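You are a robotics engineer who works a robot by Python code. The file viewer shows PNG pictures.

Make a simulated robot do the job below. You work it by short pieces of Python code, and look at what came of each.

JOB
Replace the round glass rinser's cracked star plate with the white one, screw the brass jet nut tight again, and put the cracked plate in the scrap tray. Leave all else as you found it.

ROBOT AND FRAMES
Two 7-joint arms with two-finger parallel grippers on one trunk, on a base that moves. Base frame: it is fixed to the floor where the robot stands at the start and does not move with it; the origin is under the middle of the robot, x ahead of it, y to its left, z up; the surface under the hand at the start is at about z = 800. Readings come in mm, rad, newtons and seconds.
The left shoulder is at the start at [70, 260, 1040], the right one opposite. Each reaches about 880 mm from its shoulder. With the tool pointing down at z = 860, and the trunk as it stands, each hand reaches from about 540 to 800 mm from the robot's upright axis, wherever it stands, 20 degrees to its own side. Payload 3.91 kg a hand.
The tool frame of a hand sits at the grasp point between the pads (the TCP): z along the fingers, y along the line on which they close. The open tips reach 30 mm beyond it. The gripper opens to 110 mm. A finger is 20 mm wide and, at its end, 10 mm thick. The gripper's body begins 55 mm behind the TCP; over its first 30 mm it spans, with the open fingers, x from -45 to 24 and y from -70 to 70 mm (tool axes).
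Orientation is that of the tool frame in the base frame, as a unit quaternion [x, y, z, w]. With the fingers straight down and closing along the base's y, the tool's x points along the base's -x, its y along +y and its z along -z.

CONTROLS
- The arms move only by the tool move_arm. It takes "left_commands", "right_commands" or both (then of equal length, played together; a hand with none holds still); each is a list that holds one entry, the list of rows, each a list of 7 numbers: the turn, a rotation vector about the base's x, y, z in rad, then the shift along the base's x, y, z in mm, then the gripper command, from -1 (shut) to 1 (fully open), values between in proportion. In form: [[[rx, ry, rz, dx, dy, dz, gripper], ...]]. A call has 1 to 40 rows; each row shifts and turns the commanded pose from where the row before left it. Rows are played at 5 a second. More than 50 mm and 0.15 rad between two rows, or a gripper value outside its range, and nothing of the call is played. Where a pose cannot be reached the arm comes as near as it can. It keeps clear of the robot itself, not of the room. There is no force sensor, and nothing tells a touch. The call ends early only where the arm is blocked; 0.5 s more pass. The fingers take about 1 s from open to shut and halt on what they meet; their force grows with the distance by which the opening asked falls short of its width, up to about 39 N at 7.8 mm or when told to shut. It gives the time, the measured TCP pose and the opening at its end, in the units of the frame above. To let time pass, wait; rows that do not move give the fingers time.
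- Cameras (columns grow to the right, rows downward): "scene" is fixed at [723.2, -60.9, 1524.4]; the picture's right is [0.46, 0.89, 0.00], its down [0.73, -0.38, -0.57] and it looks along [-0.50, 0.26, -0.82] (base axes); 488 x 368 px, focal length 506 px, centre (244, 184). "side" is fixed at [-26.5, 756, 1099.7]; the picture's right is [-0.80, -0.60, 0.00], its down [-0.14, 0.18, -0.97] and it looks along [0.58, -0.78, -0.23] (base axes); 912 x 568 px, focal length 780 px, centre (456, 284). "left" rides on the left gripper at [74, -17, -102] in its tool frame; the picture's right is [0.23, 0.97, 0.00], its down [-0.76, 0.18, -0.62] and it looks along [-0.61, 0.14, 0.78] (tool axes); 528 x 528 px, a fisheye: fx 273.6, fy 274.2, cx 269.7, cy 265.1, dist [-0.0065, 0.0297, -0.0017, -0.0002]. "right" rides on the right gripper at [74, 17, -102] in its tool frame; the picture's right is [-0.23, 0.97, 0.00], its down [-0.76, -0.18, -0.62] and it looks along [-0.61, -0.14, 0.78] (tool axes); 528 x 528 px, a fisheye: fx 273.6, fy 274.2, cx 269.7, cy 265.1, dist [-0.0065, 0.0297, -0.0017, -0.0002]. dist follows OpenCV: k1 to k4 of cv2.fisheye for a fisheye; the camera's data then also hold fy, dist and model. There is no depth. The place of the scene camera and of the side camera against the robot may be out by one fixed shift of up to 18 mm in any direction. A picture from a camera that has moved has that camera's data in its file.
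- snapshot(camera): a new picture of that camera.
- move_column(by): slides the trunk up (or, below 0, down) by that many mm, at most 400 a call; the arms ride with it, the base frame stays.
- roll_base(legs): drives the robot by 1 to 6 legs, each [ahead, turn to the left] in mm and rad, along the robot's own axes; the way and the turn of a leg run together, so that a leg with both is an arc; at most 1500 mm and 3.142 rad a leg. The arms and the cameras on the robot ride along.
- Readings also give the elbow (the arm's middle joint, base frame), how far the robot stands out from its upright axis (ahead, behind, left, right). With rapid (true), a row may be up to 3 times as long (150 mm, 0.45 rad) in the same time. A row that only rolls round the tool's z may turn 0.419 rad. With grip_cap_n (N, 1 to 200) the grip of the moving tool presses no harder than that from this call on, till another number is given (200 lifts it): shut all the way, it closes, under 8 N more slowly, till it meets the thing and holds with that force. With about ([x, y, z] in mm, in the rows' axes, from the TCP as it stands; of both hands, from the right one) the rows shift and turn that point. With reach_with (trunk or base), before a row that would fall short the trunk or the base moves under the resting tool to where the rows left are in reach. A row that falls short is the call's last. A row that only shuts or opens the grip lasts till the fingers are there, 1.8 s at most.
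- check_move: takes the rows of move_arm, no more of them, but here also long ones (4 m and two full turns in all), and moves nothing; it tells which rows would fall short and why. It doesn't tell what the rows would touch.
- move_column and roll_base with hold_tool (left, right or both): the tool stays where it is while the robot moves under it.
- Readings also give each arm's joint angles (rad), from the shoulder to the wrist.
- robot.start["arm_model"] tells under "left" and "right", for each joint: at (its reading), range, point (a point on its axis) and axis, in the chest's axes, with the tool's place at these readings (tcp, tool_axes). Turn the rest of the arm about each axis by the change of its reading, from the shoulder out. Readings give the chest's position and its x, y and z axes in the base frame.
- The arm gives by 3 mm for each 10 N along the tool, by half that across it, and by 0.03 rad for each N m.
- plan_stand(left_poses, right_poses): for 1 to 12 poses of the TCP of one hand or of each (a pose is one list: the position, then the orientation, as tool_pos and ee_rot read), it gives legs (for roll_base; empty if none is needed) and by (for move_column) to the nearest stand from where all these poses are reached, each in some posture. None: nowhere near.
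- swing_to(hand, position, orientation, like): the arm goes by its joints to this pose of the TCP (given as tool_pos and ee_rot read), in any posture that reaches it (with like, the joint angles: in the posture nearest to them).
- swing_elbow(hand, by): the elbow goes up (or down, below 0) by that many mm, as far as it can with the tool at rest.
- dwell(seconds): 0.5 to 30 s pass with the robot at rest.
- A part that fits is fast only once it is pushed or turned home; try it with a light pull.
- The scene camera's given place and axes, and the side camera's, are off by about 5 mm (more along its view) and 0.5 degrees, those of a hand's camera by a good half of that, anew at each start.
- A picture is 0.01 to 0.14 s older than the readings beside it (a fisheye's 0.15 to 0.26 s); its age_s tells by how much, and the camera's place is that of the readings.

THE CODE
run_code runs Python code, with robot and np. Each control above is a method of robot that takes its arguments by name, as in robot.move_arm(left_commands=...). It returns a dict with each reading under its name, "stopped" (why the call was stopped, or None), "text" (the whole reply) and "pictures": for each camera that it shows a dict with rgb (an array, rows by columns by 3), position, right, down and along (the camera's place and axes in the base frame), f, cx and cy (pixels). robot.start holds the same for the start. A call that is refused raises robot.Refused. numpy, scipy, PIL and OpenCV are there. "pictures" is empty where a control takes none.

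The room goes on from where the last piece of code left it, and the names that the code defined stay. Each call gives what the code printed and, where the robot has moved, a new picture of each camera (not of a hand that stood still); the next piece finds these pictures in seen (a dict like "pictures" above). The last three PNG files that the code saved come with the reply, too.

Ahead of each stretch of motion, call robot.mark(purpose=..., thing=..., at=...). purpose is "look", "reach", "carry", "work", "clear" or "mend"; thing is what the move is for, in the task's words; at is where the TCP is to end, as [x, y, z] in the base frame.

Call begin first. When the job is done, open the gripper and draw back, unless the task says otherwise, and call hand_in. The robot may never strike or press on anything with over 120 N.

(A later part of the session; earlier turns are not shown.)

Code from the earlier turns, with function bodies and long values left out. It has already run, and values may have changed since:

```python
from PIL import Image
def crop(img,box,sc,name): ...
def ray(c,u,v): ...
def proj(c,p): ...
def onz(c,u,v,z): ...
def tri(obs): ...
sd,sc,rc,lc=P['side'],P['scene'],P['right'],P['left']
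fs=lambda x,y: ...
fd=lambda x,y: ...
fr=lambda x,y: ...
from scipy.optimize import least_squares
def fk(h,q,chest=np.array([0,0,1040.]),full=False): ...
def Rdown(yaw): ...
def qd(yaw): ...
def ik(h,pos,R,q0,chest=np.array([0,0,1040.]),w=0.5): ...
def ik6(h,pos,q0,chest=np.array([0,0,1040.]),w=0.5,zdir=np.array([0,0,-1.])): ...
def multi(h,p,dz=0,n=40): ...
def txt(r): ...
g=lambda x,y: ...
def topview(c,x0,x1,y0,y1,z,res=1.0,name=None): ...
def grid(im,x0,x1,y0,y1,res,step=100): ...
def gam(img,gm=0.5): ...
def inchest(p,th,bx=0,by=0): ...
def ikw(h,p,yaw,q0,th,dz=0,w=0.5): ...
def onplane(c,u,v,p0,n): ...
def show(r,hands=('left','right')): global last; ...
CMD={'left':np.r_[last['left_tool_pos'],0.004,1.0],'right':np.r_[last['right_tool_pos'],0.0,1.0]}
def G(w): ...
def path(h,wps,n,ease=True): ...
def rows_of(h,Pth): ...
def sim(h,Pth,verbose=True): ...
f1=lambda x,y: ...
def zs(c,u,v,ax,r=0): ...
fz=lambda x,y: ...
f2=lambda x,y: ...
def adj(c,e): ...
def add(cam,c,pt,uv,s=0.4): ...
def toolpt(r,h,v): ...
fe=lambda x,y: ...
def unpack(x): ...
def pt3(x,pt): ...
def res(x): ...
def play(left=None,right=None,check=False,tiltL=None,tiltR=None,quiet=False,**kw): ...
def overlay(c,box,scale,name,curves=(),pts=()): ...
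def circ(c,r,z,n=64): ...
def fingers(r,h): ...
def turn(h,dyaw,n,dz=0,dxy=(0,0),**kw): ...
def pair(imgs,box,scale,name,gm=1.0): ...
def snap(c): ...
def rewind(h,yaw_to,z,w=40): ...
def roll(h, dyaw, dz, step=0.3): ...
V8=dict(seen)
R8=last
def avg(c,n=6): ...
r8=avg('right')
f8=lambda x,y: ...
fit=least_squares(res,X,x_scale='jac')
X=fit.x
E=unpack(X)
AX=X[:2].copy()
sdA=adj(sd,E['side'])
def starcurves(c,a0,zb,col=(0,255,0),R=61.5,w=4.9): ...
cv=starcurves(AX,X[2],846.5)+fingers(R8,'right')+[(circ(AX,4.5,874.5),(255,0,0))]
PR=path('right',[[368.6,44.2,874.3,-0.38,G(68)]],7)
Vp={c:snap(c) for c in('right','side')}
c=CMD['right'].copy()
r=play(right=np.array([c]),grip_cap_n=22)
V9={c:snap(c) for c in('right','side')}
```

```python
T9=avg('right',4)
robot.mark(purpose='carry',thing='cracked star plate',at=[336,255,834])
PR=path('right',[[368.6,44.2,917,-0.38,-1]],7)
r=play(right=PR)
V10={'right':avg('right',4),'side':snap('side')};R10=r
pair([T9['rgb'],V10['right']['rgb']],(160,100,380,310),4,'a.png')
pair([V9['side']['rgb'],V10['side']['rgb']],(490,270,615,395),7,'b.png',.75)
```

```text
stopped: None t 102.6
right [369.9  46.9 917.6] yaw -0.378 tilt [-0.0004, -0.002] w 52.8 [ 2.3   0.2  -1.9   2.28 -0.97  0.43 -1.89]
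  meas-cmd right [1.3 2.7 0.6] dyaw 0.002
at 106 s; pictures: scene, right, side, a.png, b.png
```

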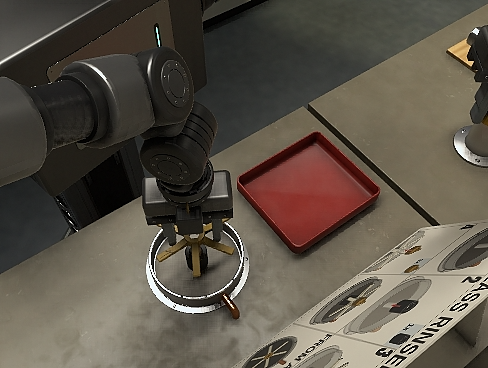

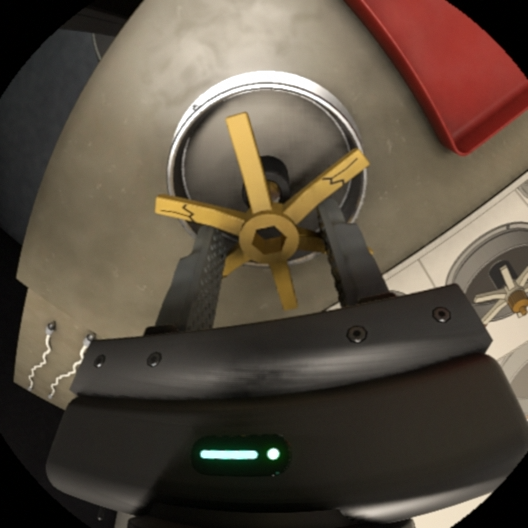

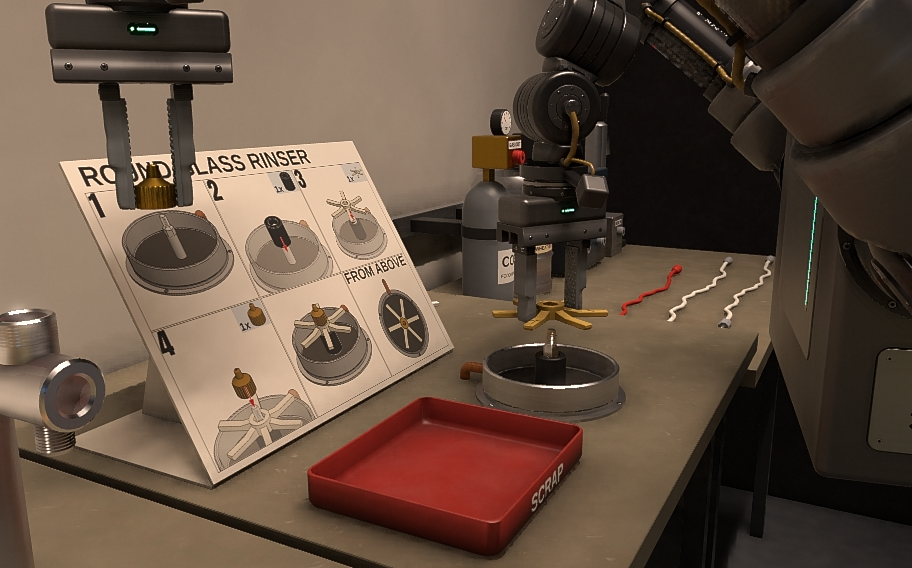

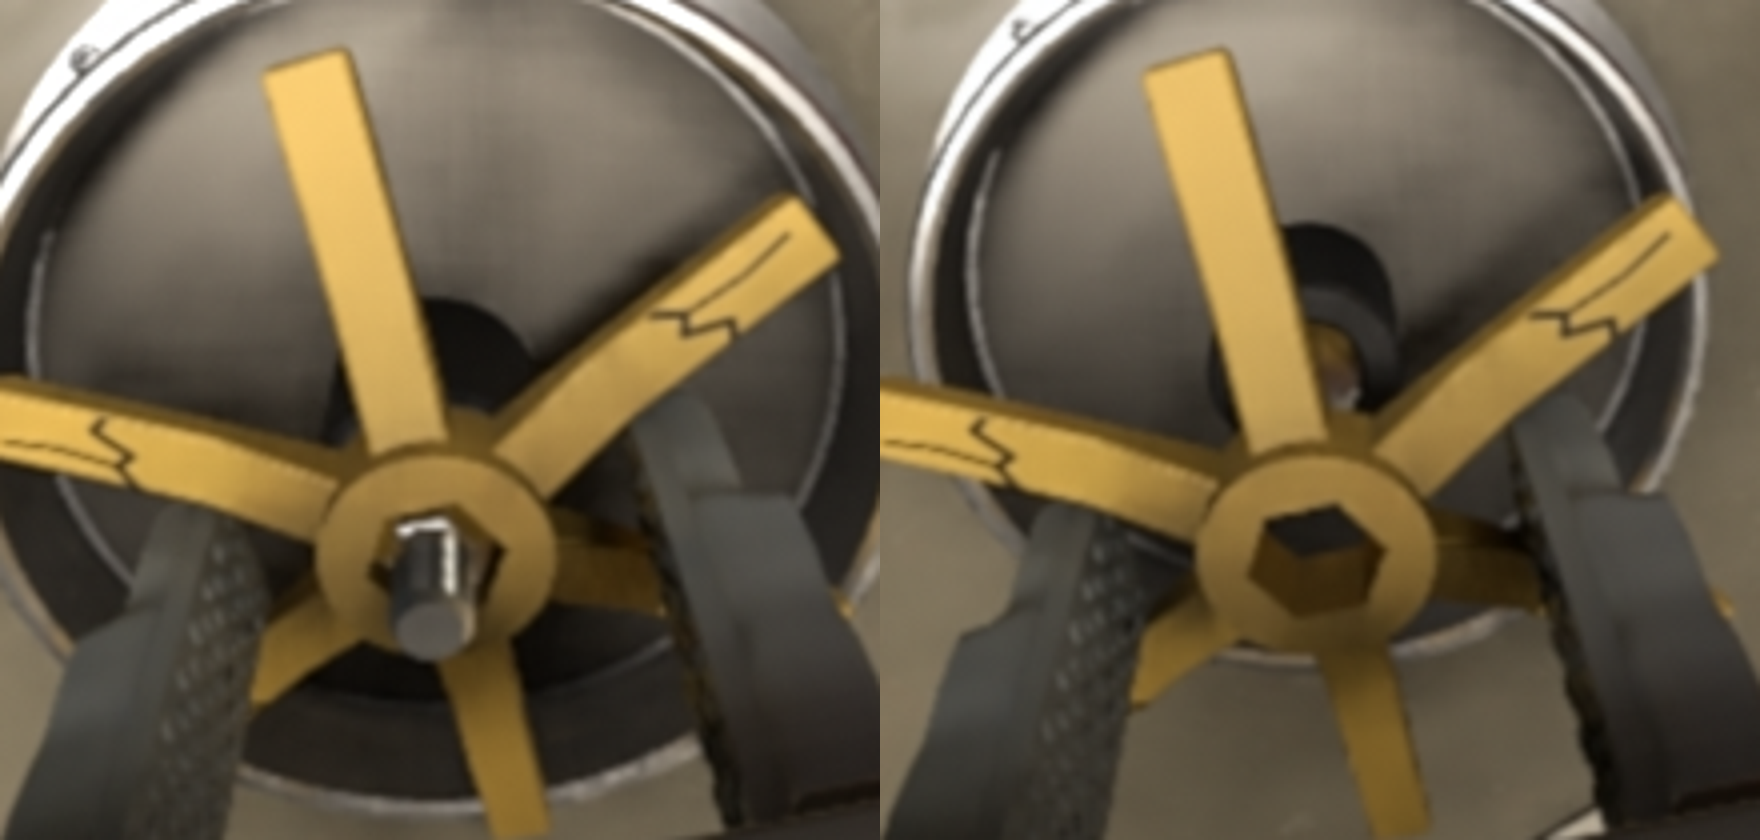

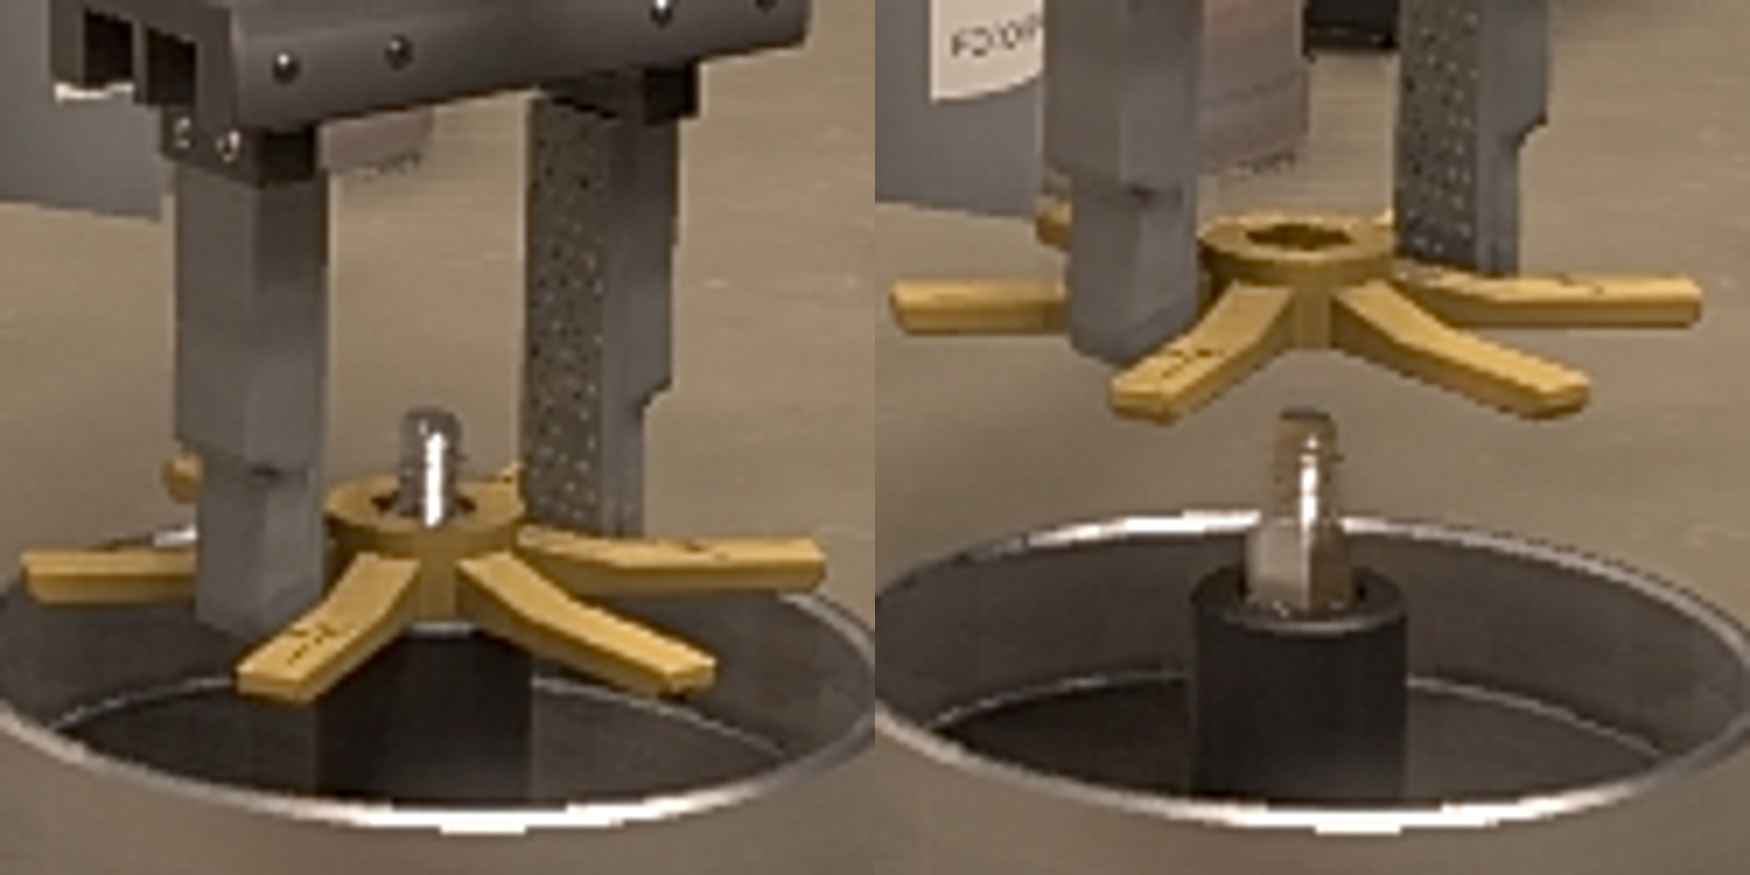

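```python
PR=path('right',[[352,160,919,-0.38,-1],[337,250,885,-0.38,-1],[336,257,860,-0.38,-1],[336,257,833.5,-0.38,-1]],14)
print(PR[:,:3].round(0).tolist())
sim('right',PR)
r=play(right=PR,check=True)
```

```text
[[368.0, 52.0, 917.0], [366.0, 67.0, 918.0], [362.0, 89.0, 919.0], [359.0, 111.0, 919.0], [356.0, 133.0, 919.0], [353.0, 154.0, 919.0], [349.0, 177.0, 918.0], [345.0, 201.0, 912.0], [341.0, 224.0, 904.0], [338.0, 243.0, 893.0], [337.0, 253.0, 879.0], [336.0, 257.0, 856.0], [336.0, 257.0, 841.0], [336.0, 257.0, 834.0]]
sim right worst 0.0 end [ 2.1  -0.37 -1.99  1.6  -0.92  0.48 -1.96]
stopped: None t 111.3
right [336.8 258.6 834. ] yaw -0.378 tilt [-0.0004, -0.002] w 52.6 [ 2.07 -0.37 -1.96  1.59 -0.99  0.46 -1.99]
  meas-cmd right [0.8 1.6 0.5] dyaw 0.002
at 112 s; pictures: scene, right, side
```

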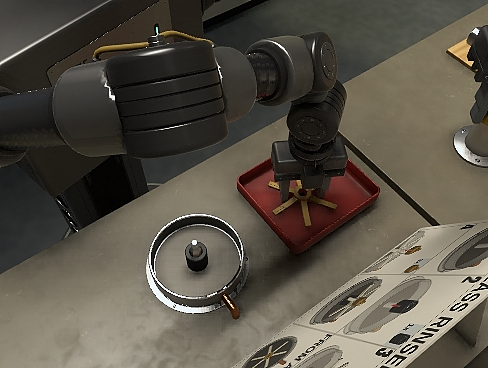

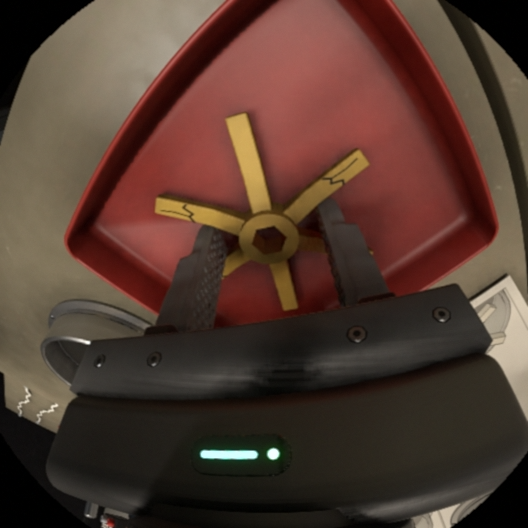

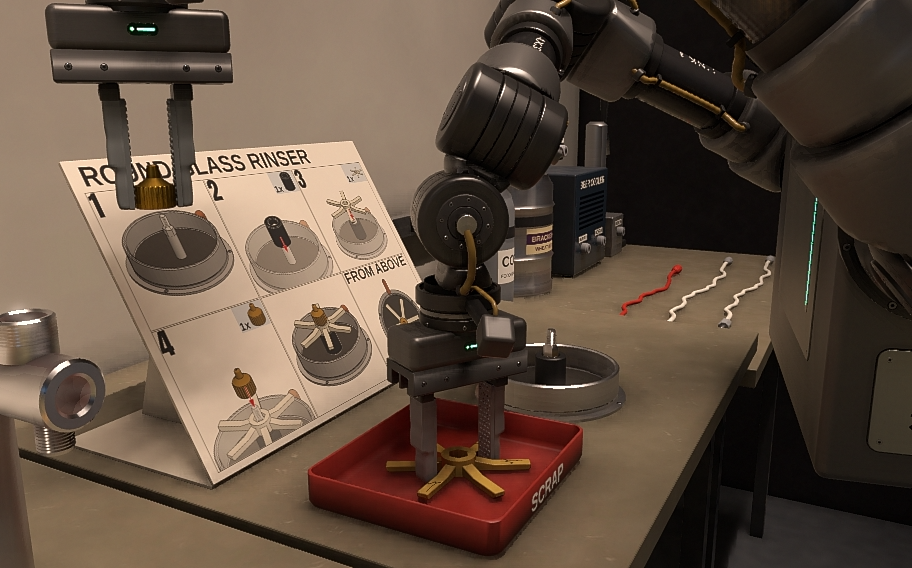

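```python
robot.mark(purpose='clear',thing='cracked star plate',at=[338,252,885])
c=CMD['right'].copy();c[4]=G(72)
r=play(right=np.vstack([c,path('right',[[337,255,875,-0.38,G(72)]],3)*[1,1,1,1,0]+[0,0,0,0,G(72)]]))
Vt=snap('right')
robot.mark(purpose='reach',thing='white star plate',at=[740,-138,831])
PR=path('right',[[345,205,925,-0.42,G(72)],[395,20,955,-0.6,G(72)],[500,-135,955,-0.8,G(72)],[630,-165,935,-1.0,G(74)],[735,-142,895,-1.093,G(76)]],26)
print(PR[:,:4].round(1).tolist())
sim('right',PR)
r=play(right=PR,check=True)
Image.fromarray(Vt['rgb']).save('a.png')
```

```text
stopped: None t 114.4
right [336.7 256.1 876.1] yaw -0.378 tilt [-0.0004, -0.002] w 72.5 [ 2.15 -0.34 -1.9   1.59 -1.02  0.53 -2.  ]
  meas-cmd right [-0.3  1.1  1.1] dyaw 0.002
[[337.8, 248.7, 883.4, -0.4], [339.6, 235.8, 900.0, -0.4], [343.2, 214.8, 920.0, -0.4], [347.6, 191.4, 929.5, -0.4], [353.1, 165.1, 936.8, -0.5], [359.5, 136.8, 942.9, -0.5], [366.9, 107.4, 948.0, -0.5], [375.2, 77.8, 951.7, -0.5], [384.4, 48.9, 954.1, -0.6], [394.3, 21.7, 955.0, -0.6], [405.7, -5.5, 955.0, -0.6], [419.1, -34.3, 955.0, -0.7], [434.6, -62.9, 955.0, -0.7], [451.7, -89.6, 955.0, -0.7], [470.3, -112.4, 955.0, -0.7], [490.3, -129.5, 955.0, -0.8], [512.1, -140.3, 954.6, -0.8], [538.6, -149.5, 951.9, -0.9], [568.2, -157.3, 947.4, -0.9], [598.7, -162.8, 941.7, -1.0], [627.8, -165.0, 935.5, -1.0], [655.1, -163.7, 928.2, -1.0], [682.1, -159.4, 918.7, -1.1], [708.7, -152.1, 907.5, -1.1], [726.3, -145.7, 899.3, -1.1], [735.0, -142.0, 895.0, -1.1]]
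sim right worst 0.0 end [ 2.05  0.43 -2.39  1.05 -1.26  0.67 -2.73]
stopped: None t 120.2
right [ 734.  -141.3  894.4] yaw -1.087 tilt [-0.0004, -0.0045] w 75.3 [ 2.05  0.43 -2.4   1.06 -1.25  0.67 -2.72]
  meas-cmd right [-1.   0.7 -0.6] dyaw 0.006
at 120 s; pictures: scene, right, side, a.png
```

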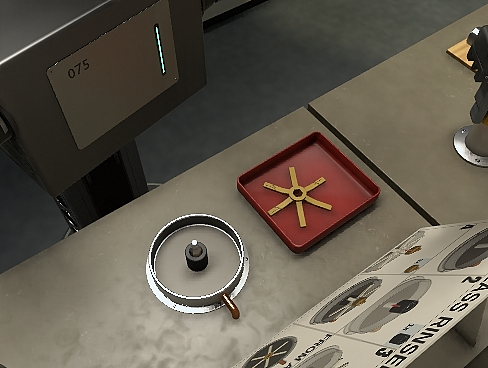

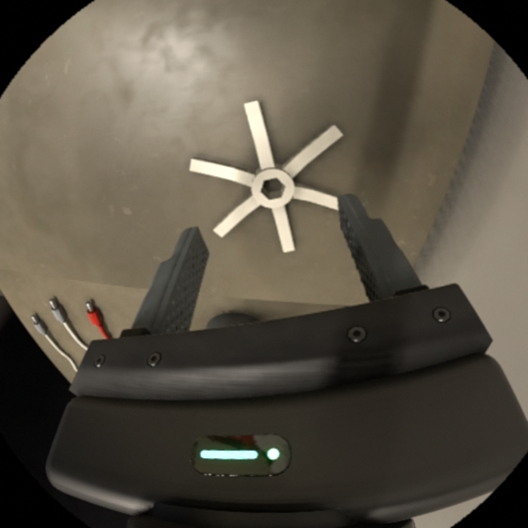

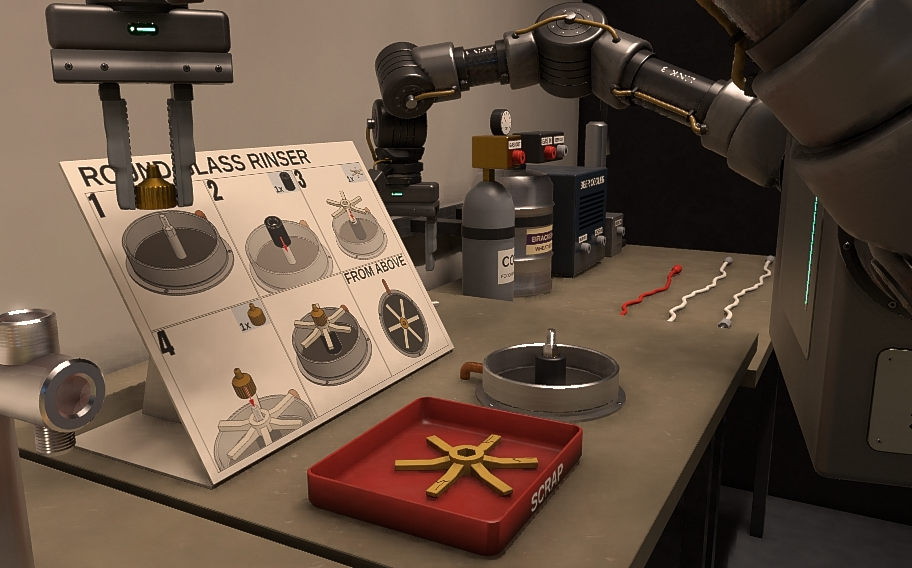

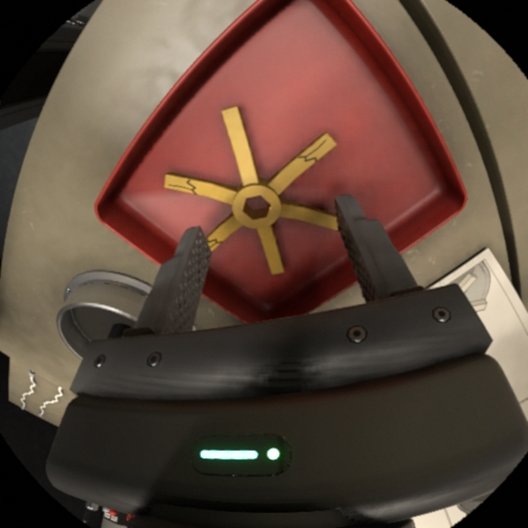

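```python
R11=last; w1=avg('right',4)
crop(w1['rgb'],(180,90,360,265),6,'a.png')
crop(w1['rgb'],(245,160,301,216),16,'b.png')
```

```text
at 120 s; pictures: a.png, b.png
```

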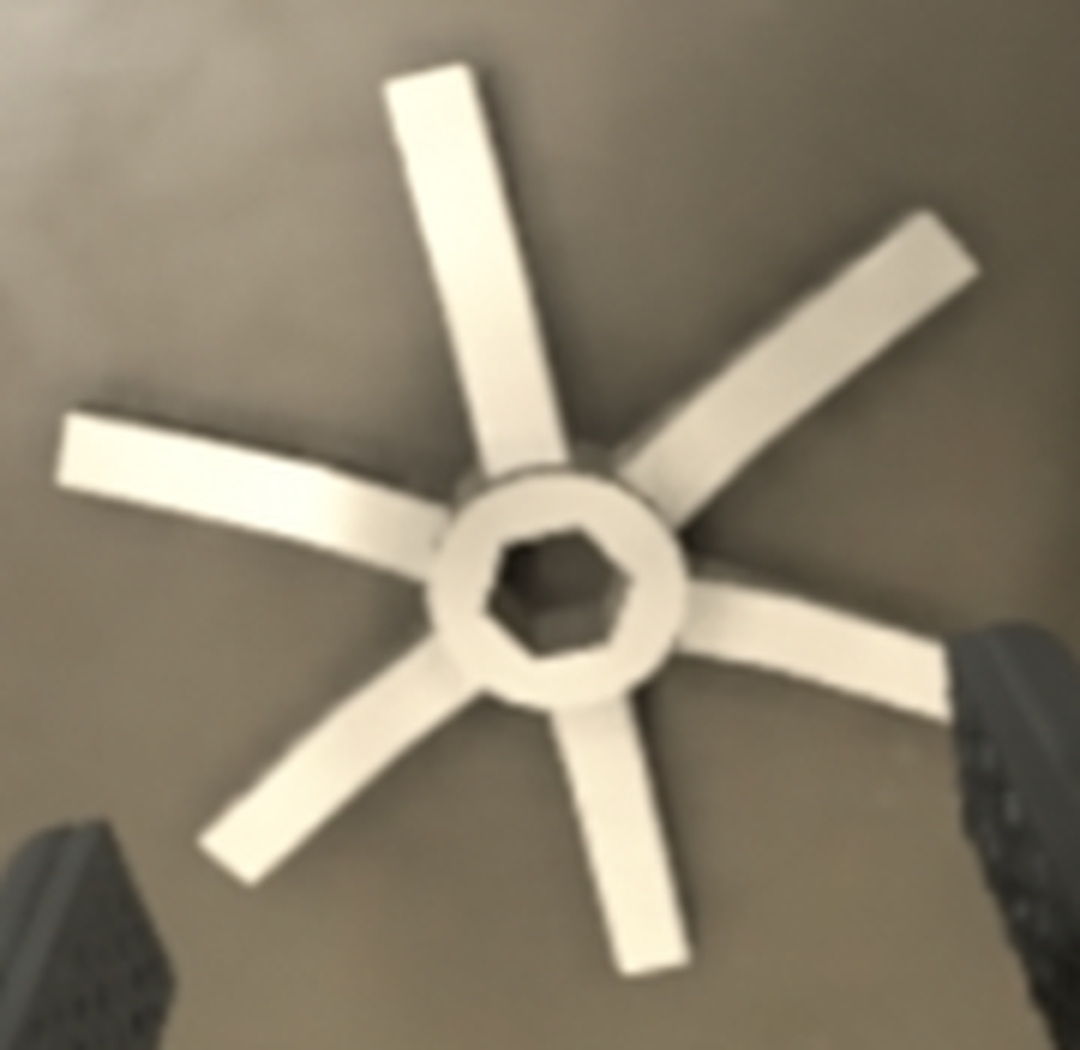

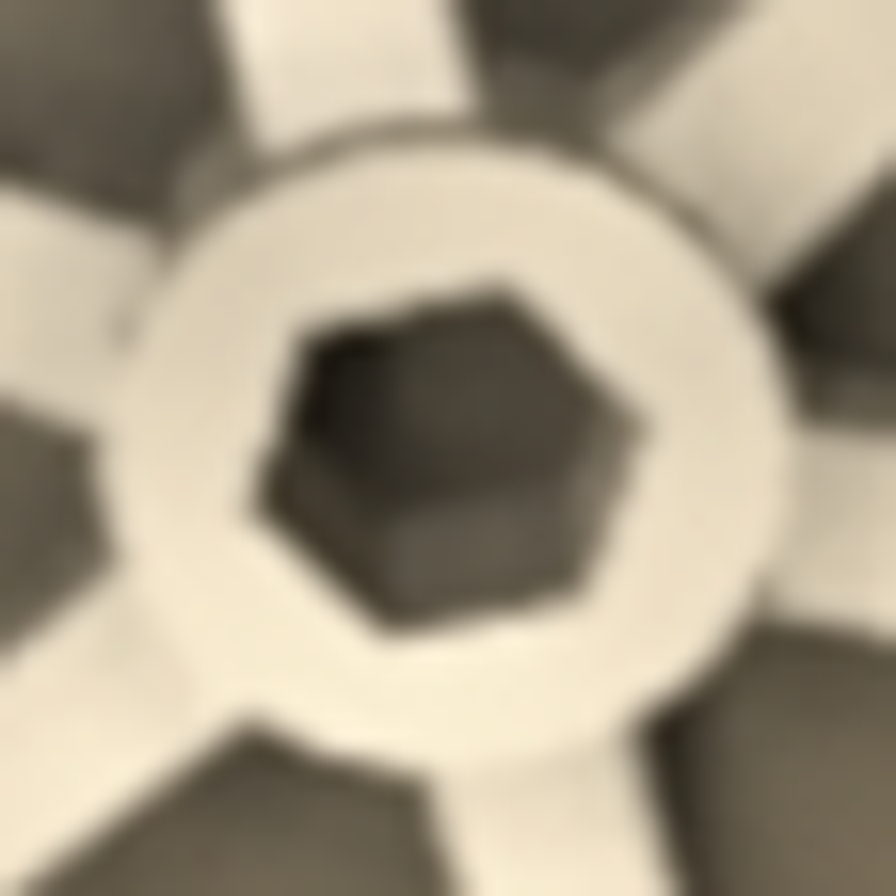

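```python
fw=lambda x,y:(180+x/6-.5,90+y/6-.5)
def fitstar(c,obs,x0,zfix=None):
    def f(x):
        o=[]
        z=x[3] if zfix is None else zfix
        for k,uv in obs:
            if k=='hub': p=[x[0],x[1],z+8.7]
            else:
                a=x[2]+k*np.pi/3;p=[x[0]+X[3]*np.cos(a),x[1]+X[3]*np.sin(a),z]
            o+=list(proj(c,p)-np.array(uv))
        return np.array(o)
    s=least_squares(f,x0);return s.x,s.fun
ob=[(0,fw(656,969)),(2,fw(953,239)),(3,fw(425,74)),(4,fw(62,447)),(5,fw(225,864)),('hub',fw(557,594))]
wA=adj(w1,E['right'])
xs,fun=fitstar(wA,ob,[738,-138,-1.09,806]);print(xs,np.degrees(xs[2]),fun.round(1))
xs2,fun=fitstar(wA,ob,[738,-138,-1.09,806],806);print(xs2,np.degrees(xs2[2]),fun.round(1))
# same measure on the cracked star seen from the hover, and held
print(fitstar(adj(r8,E['right']),[(0,f8(667,990)),(2,f8(962,252)),(3,f8(427,86)),(4,f8(62,468)),(5,f8(230,882))],[368,44,-.38,851]))
print('earlier far view',[onz(adj(rc,E['right']),*g(*p),806) for p in [(472,552),(567,495),(688,526)]])
```

```text
[ 736.47 -140.09   -1.09  806.06] -62.21375789146363 [-0.  -0.2  0.   0.2 -0.1 -0.3  0.1  0.1  0.1  0.  -0.1  0.2]
[ 736.47 -140.11   -1.09  806.  ] -62.21387693366481 [-0.  -0.2  0.   0.2 -0.1 -0.3  0.1  0.1  0.1 -0.  -0.1  0.2]
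(array([368.06,  44.44,  -0.38, 851.35]), array([-0.25, -0.34,  0.13,  0.11, -0.19, -0.09,  0.17, -0.22,  0.13,
        0.53]))
earlier far view [array([ 701.5 , -191.35,  806.  ]), array([ 672.07, -135.91,  806.  ]), array([707.76, -83.83, 806.  ])]
at 120 s; pictures: none, as the robot has not moved
```

```python
PR=path('right',[[737,-140.8,870,-1.089,G(72)],[737,-140.8,830.6,-1.089,G(68)]],8)
r=play(right=PR,check=True)
w2=avg('right',3);R12=r
pair([Vp['right']['rgb'],w2['rgb']],(150,100,380,320),4,'a.png')
```

```text
stopped: None t 122.3
right [ 736.8 -139.5  829.1] yaw -1.088 tilt [0.001, 0.0017] w 68.5 [ 1.94  0.46 -2.36  1.09 -1.16  0.57 -2.66]
  meas-cmd right [-0.2  1.3 -1.5] dyaw 0.001
at 122 s; pictures: scene, right, side, a.png
```

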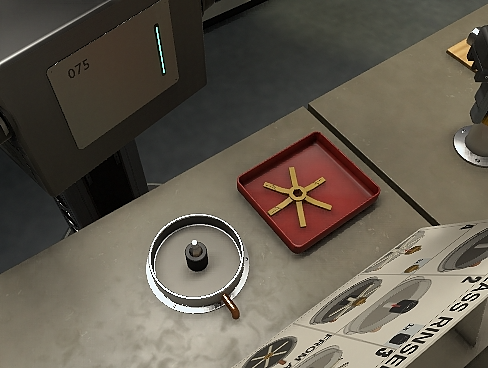

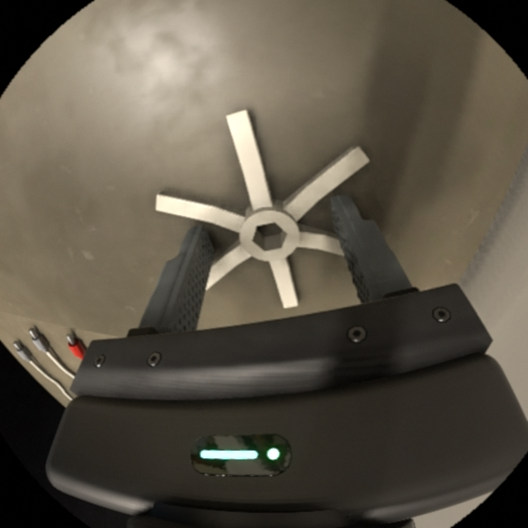

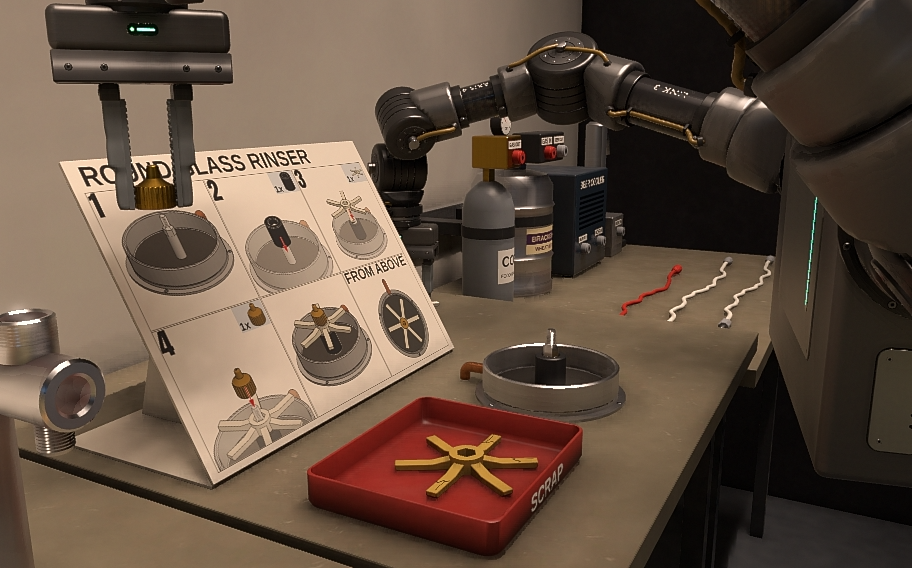

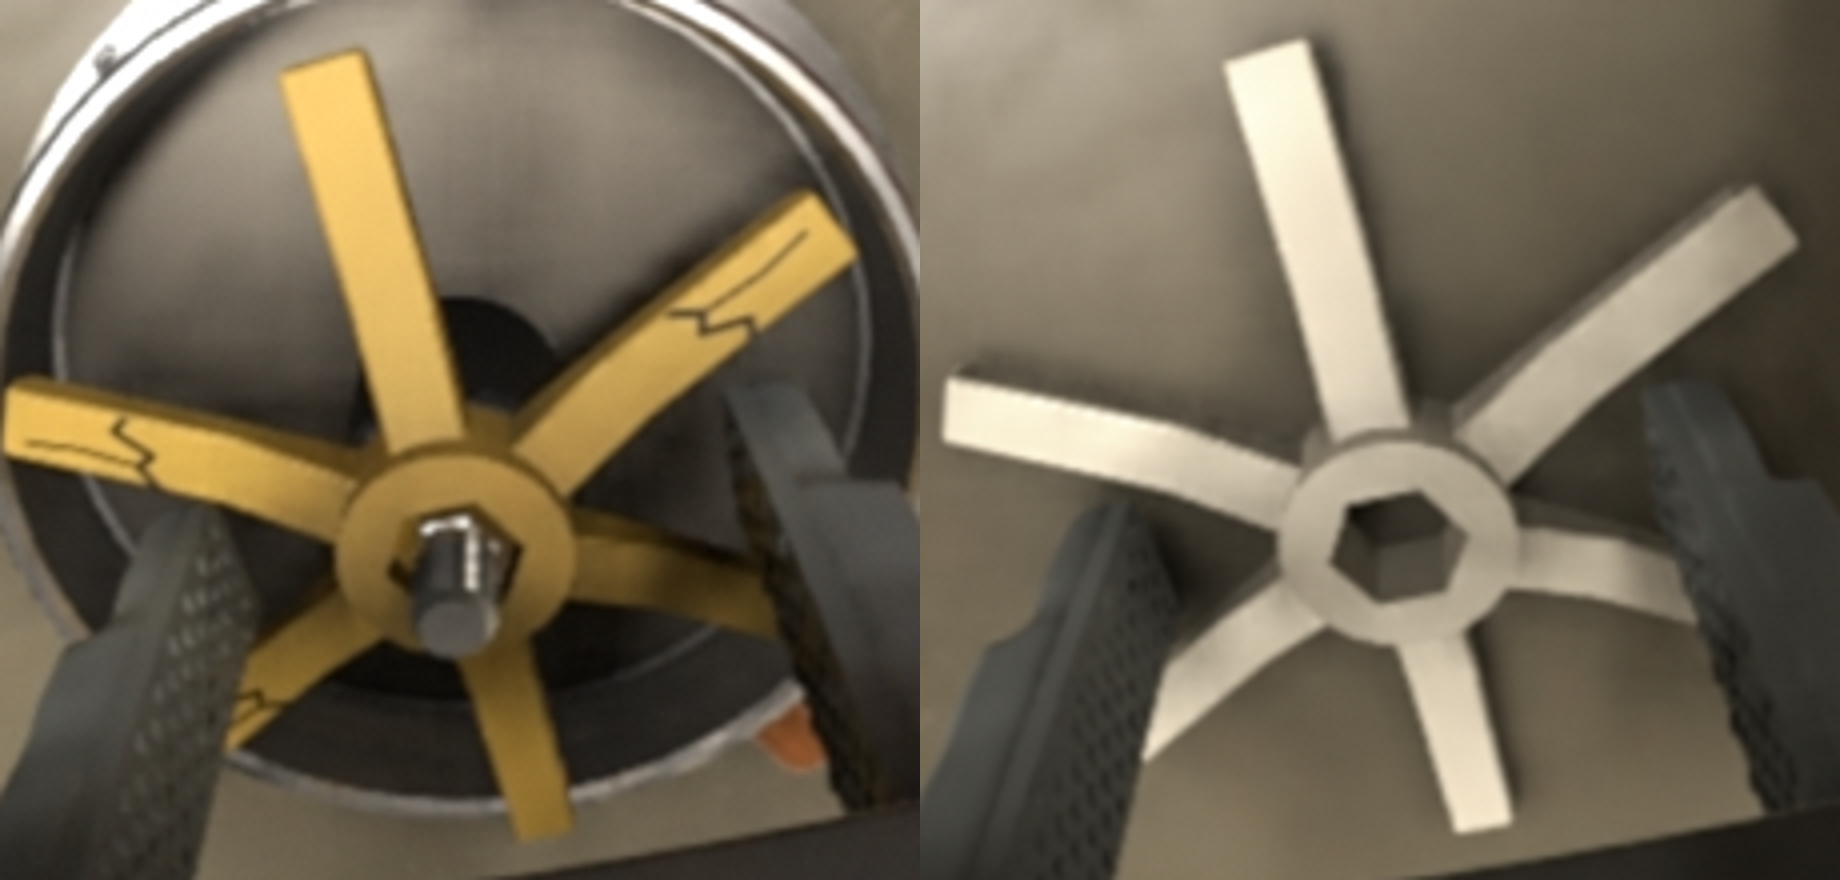

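```python
c=CMD['right'].copy();c[4]=-1
r=play(right=np.array([c]),grip_cap_n=22)
w3=snap('right')
assert 49<r['right_gripper_width']<57
robot.mark(purpose='carry',thing='white star plate',at=[368,44,875])
PR=path('right',[[735,-143,865,-1.089,-1],[630,-165,925,-1.0,-1],[500,-130,940,-0.75,-1],[395,-5,935,-0.47,-1],[368,42.5,917,-0.38,-1]],24)
print(PR[:,:4].round(1).tolist())
sim('right',PR)
r=play(right=PR,check=True)
w4=avg('right',4);R13=r
pair([V10['right']['rgb'],w4['rgb']],(150,60,380,320),4,'a.png')
pair([V10['side']['rgb'],snap('side')['rgb']],(490,270,615,395),7,'b.png',.75)
```

```text
stopped: None t 127.5
right [ 738.  -140.   830.6] yaw -1.088 tilt [0.0, 0.0] w 53.2 [ 1.94  0.46 -2.36  1.09 -1.16  0.57 -2.66]
  meas-cmd right [1.  0.8 0. ] dyaw 0.001
[[736.9, -141.1, 839.3, -1.1], [736.0, -142.1, 855.7, -1.1], [732.2, -144.5, 873.4, -1.1], [718.7, -149.0, 888.4, -1.1], [697.6, -154.7, 901.6, -1.1], [672.5, -160.1, 912.6, -1.0], [647.0, -164.0, 920.9, -1.0], [624.5, -164.9, 926.1, -1.0], [601.9, -162.7, 930.1, -1.0], [578.2, -158.0, 933.6, -0.9], [554.4, -151.4, 936.5, -0.9], [531.4, -143.5, 938.7, -0.8], [510.3, -134.8, 939.8, -0.8], [491.8, -125.4, 940.0, -0.7], [474.7, -112.4, 939.8, -0.7], [458.4, -95.8, 939.4, -0.6], [443.1, -76.8, 938.8, -0.6], [428.5, -56.4, 938.0, -0.6], [414.8, -35.6, 937.0, -0.5], [401.7, -15.3, 935.8, -0.5], [389.4, 3.7, 933.5, -0.5], [378.3, 22.9, 926.3, -0.4], [371.3, 36.0, 920.1, -0.4], [368.0, 42.5, 917.0, -0.4]]
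sim right worst 0.0 end [ 2.27  0.22 -1.85  2.29 -1.02  0.43 -1.89]
stopped: None t 134.7
right [369.6  44.  917.2] yaw -0.380 tilt [-0.002, 0.0004] w 52.5 [ 2.25  0.22 -1.84  2.29 -1.04  0.43 -1.89]
  meas-cmd right [1.6 1.5 0.2] dyaw -0.000
at 138 s; pictures: scene, right, side, a.png, b.png
```

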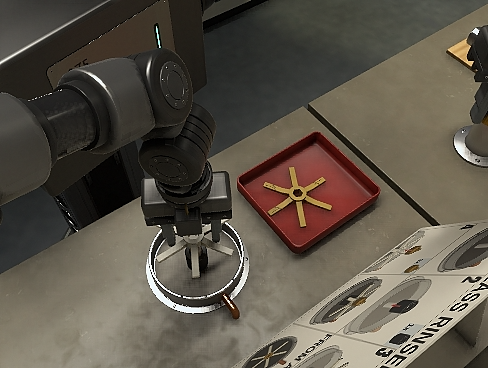

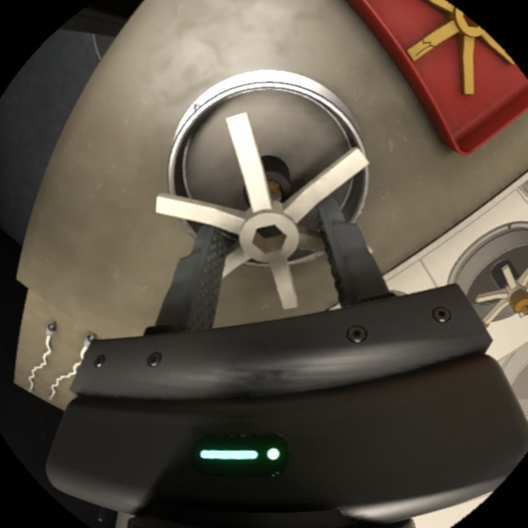

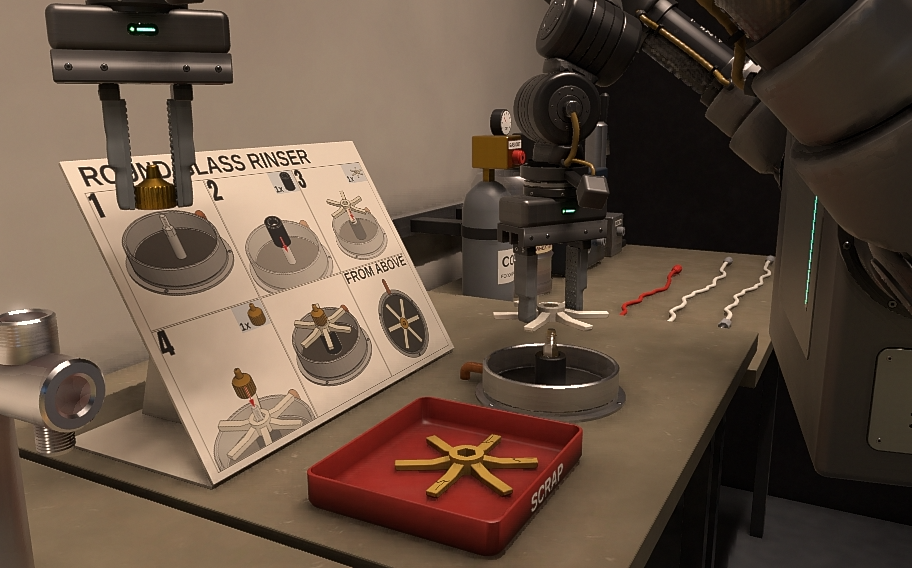

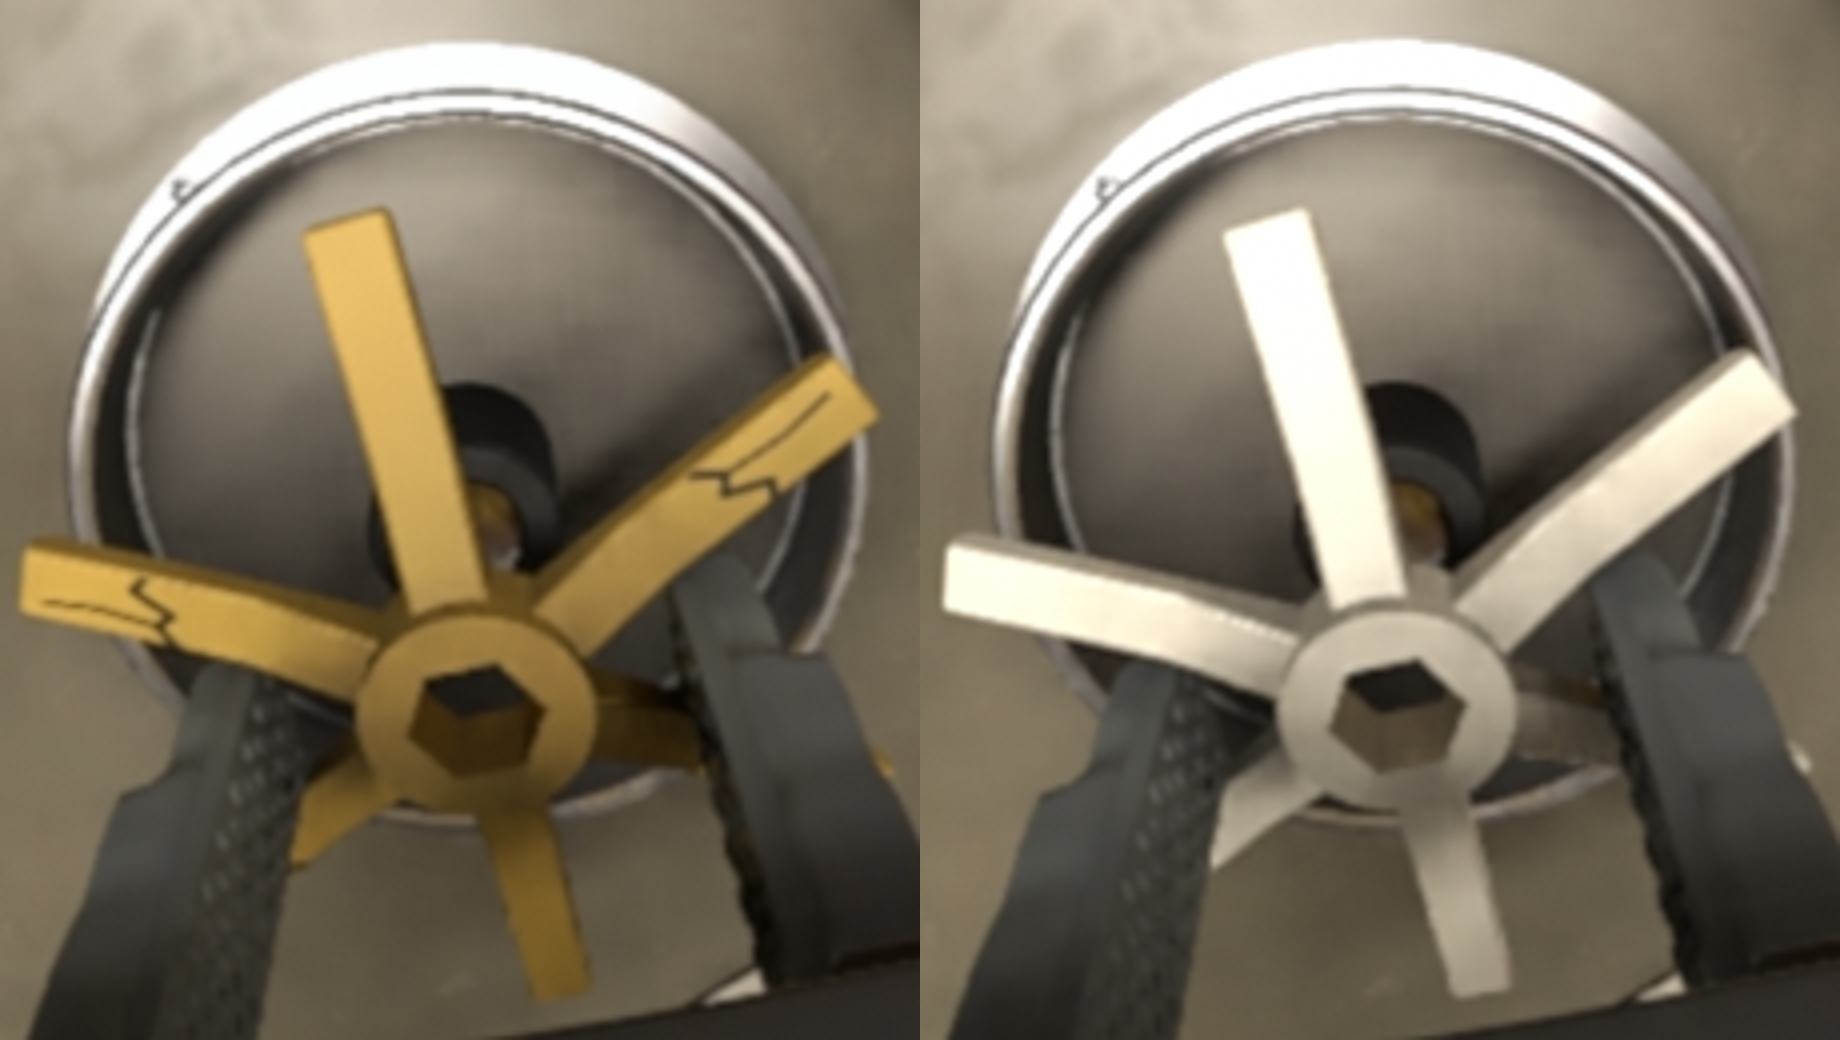

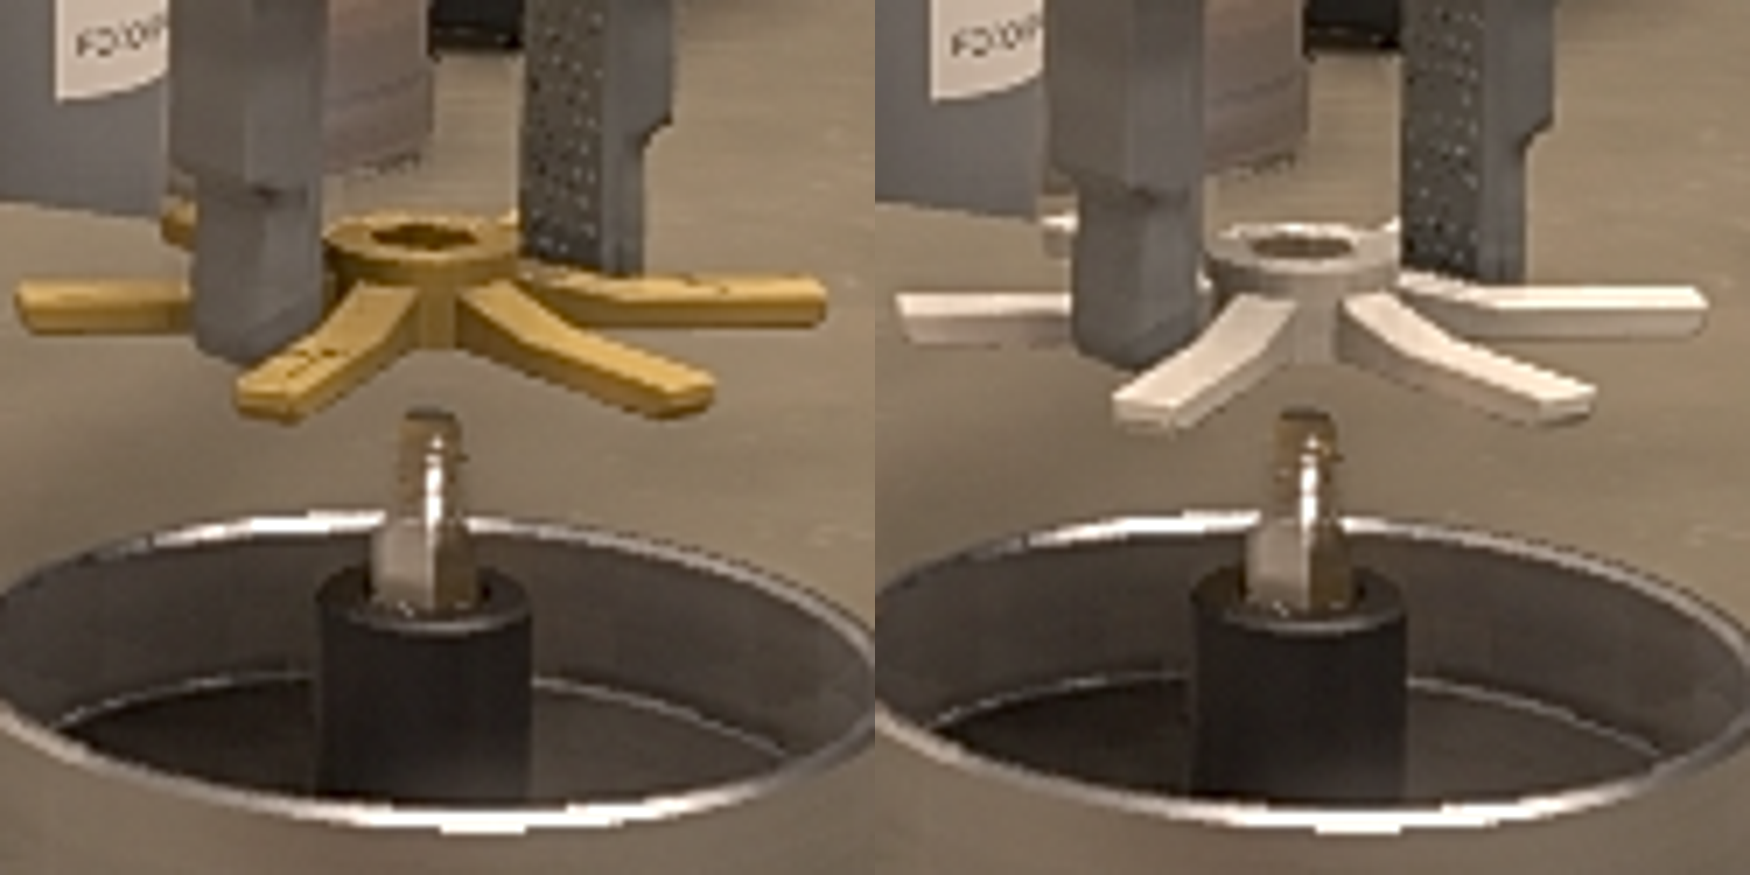

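```python
PR=path('right',[[367.6,42.3,890.5,-0.38,-1]],6)
r=play(right=PR)
w5=avg('right',4);R14=r;s5=snap('side')
pair([T9['rgb'],w5['rgb']],(225,195,315,280),10,'a.png')
pair([V9['side']['rgb'],s5['rgb']],(490,290,615,395),7,'b.png',.75)
pair([T9['rgb'],w5['rgb']],(130,55,400,320),3,'c.png')
```

```text
stopped: None t 141.7
right [368.3  42.9 890.6] yaw -0.380 tilt [-0.002, 0.0004] w 52.4 [ 2.21  0.19 -1.89  2.31 -1.01  0.35 -1.87]
  meas-cmd right [0.7 0.6 0.1] dyaw -0.000
at 145 s; pictures: scene, right, side, a.png, b.png, c.png
```

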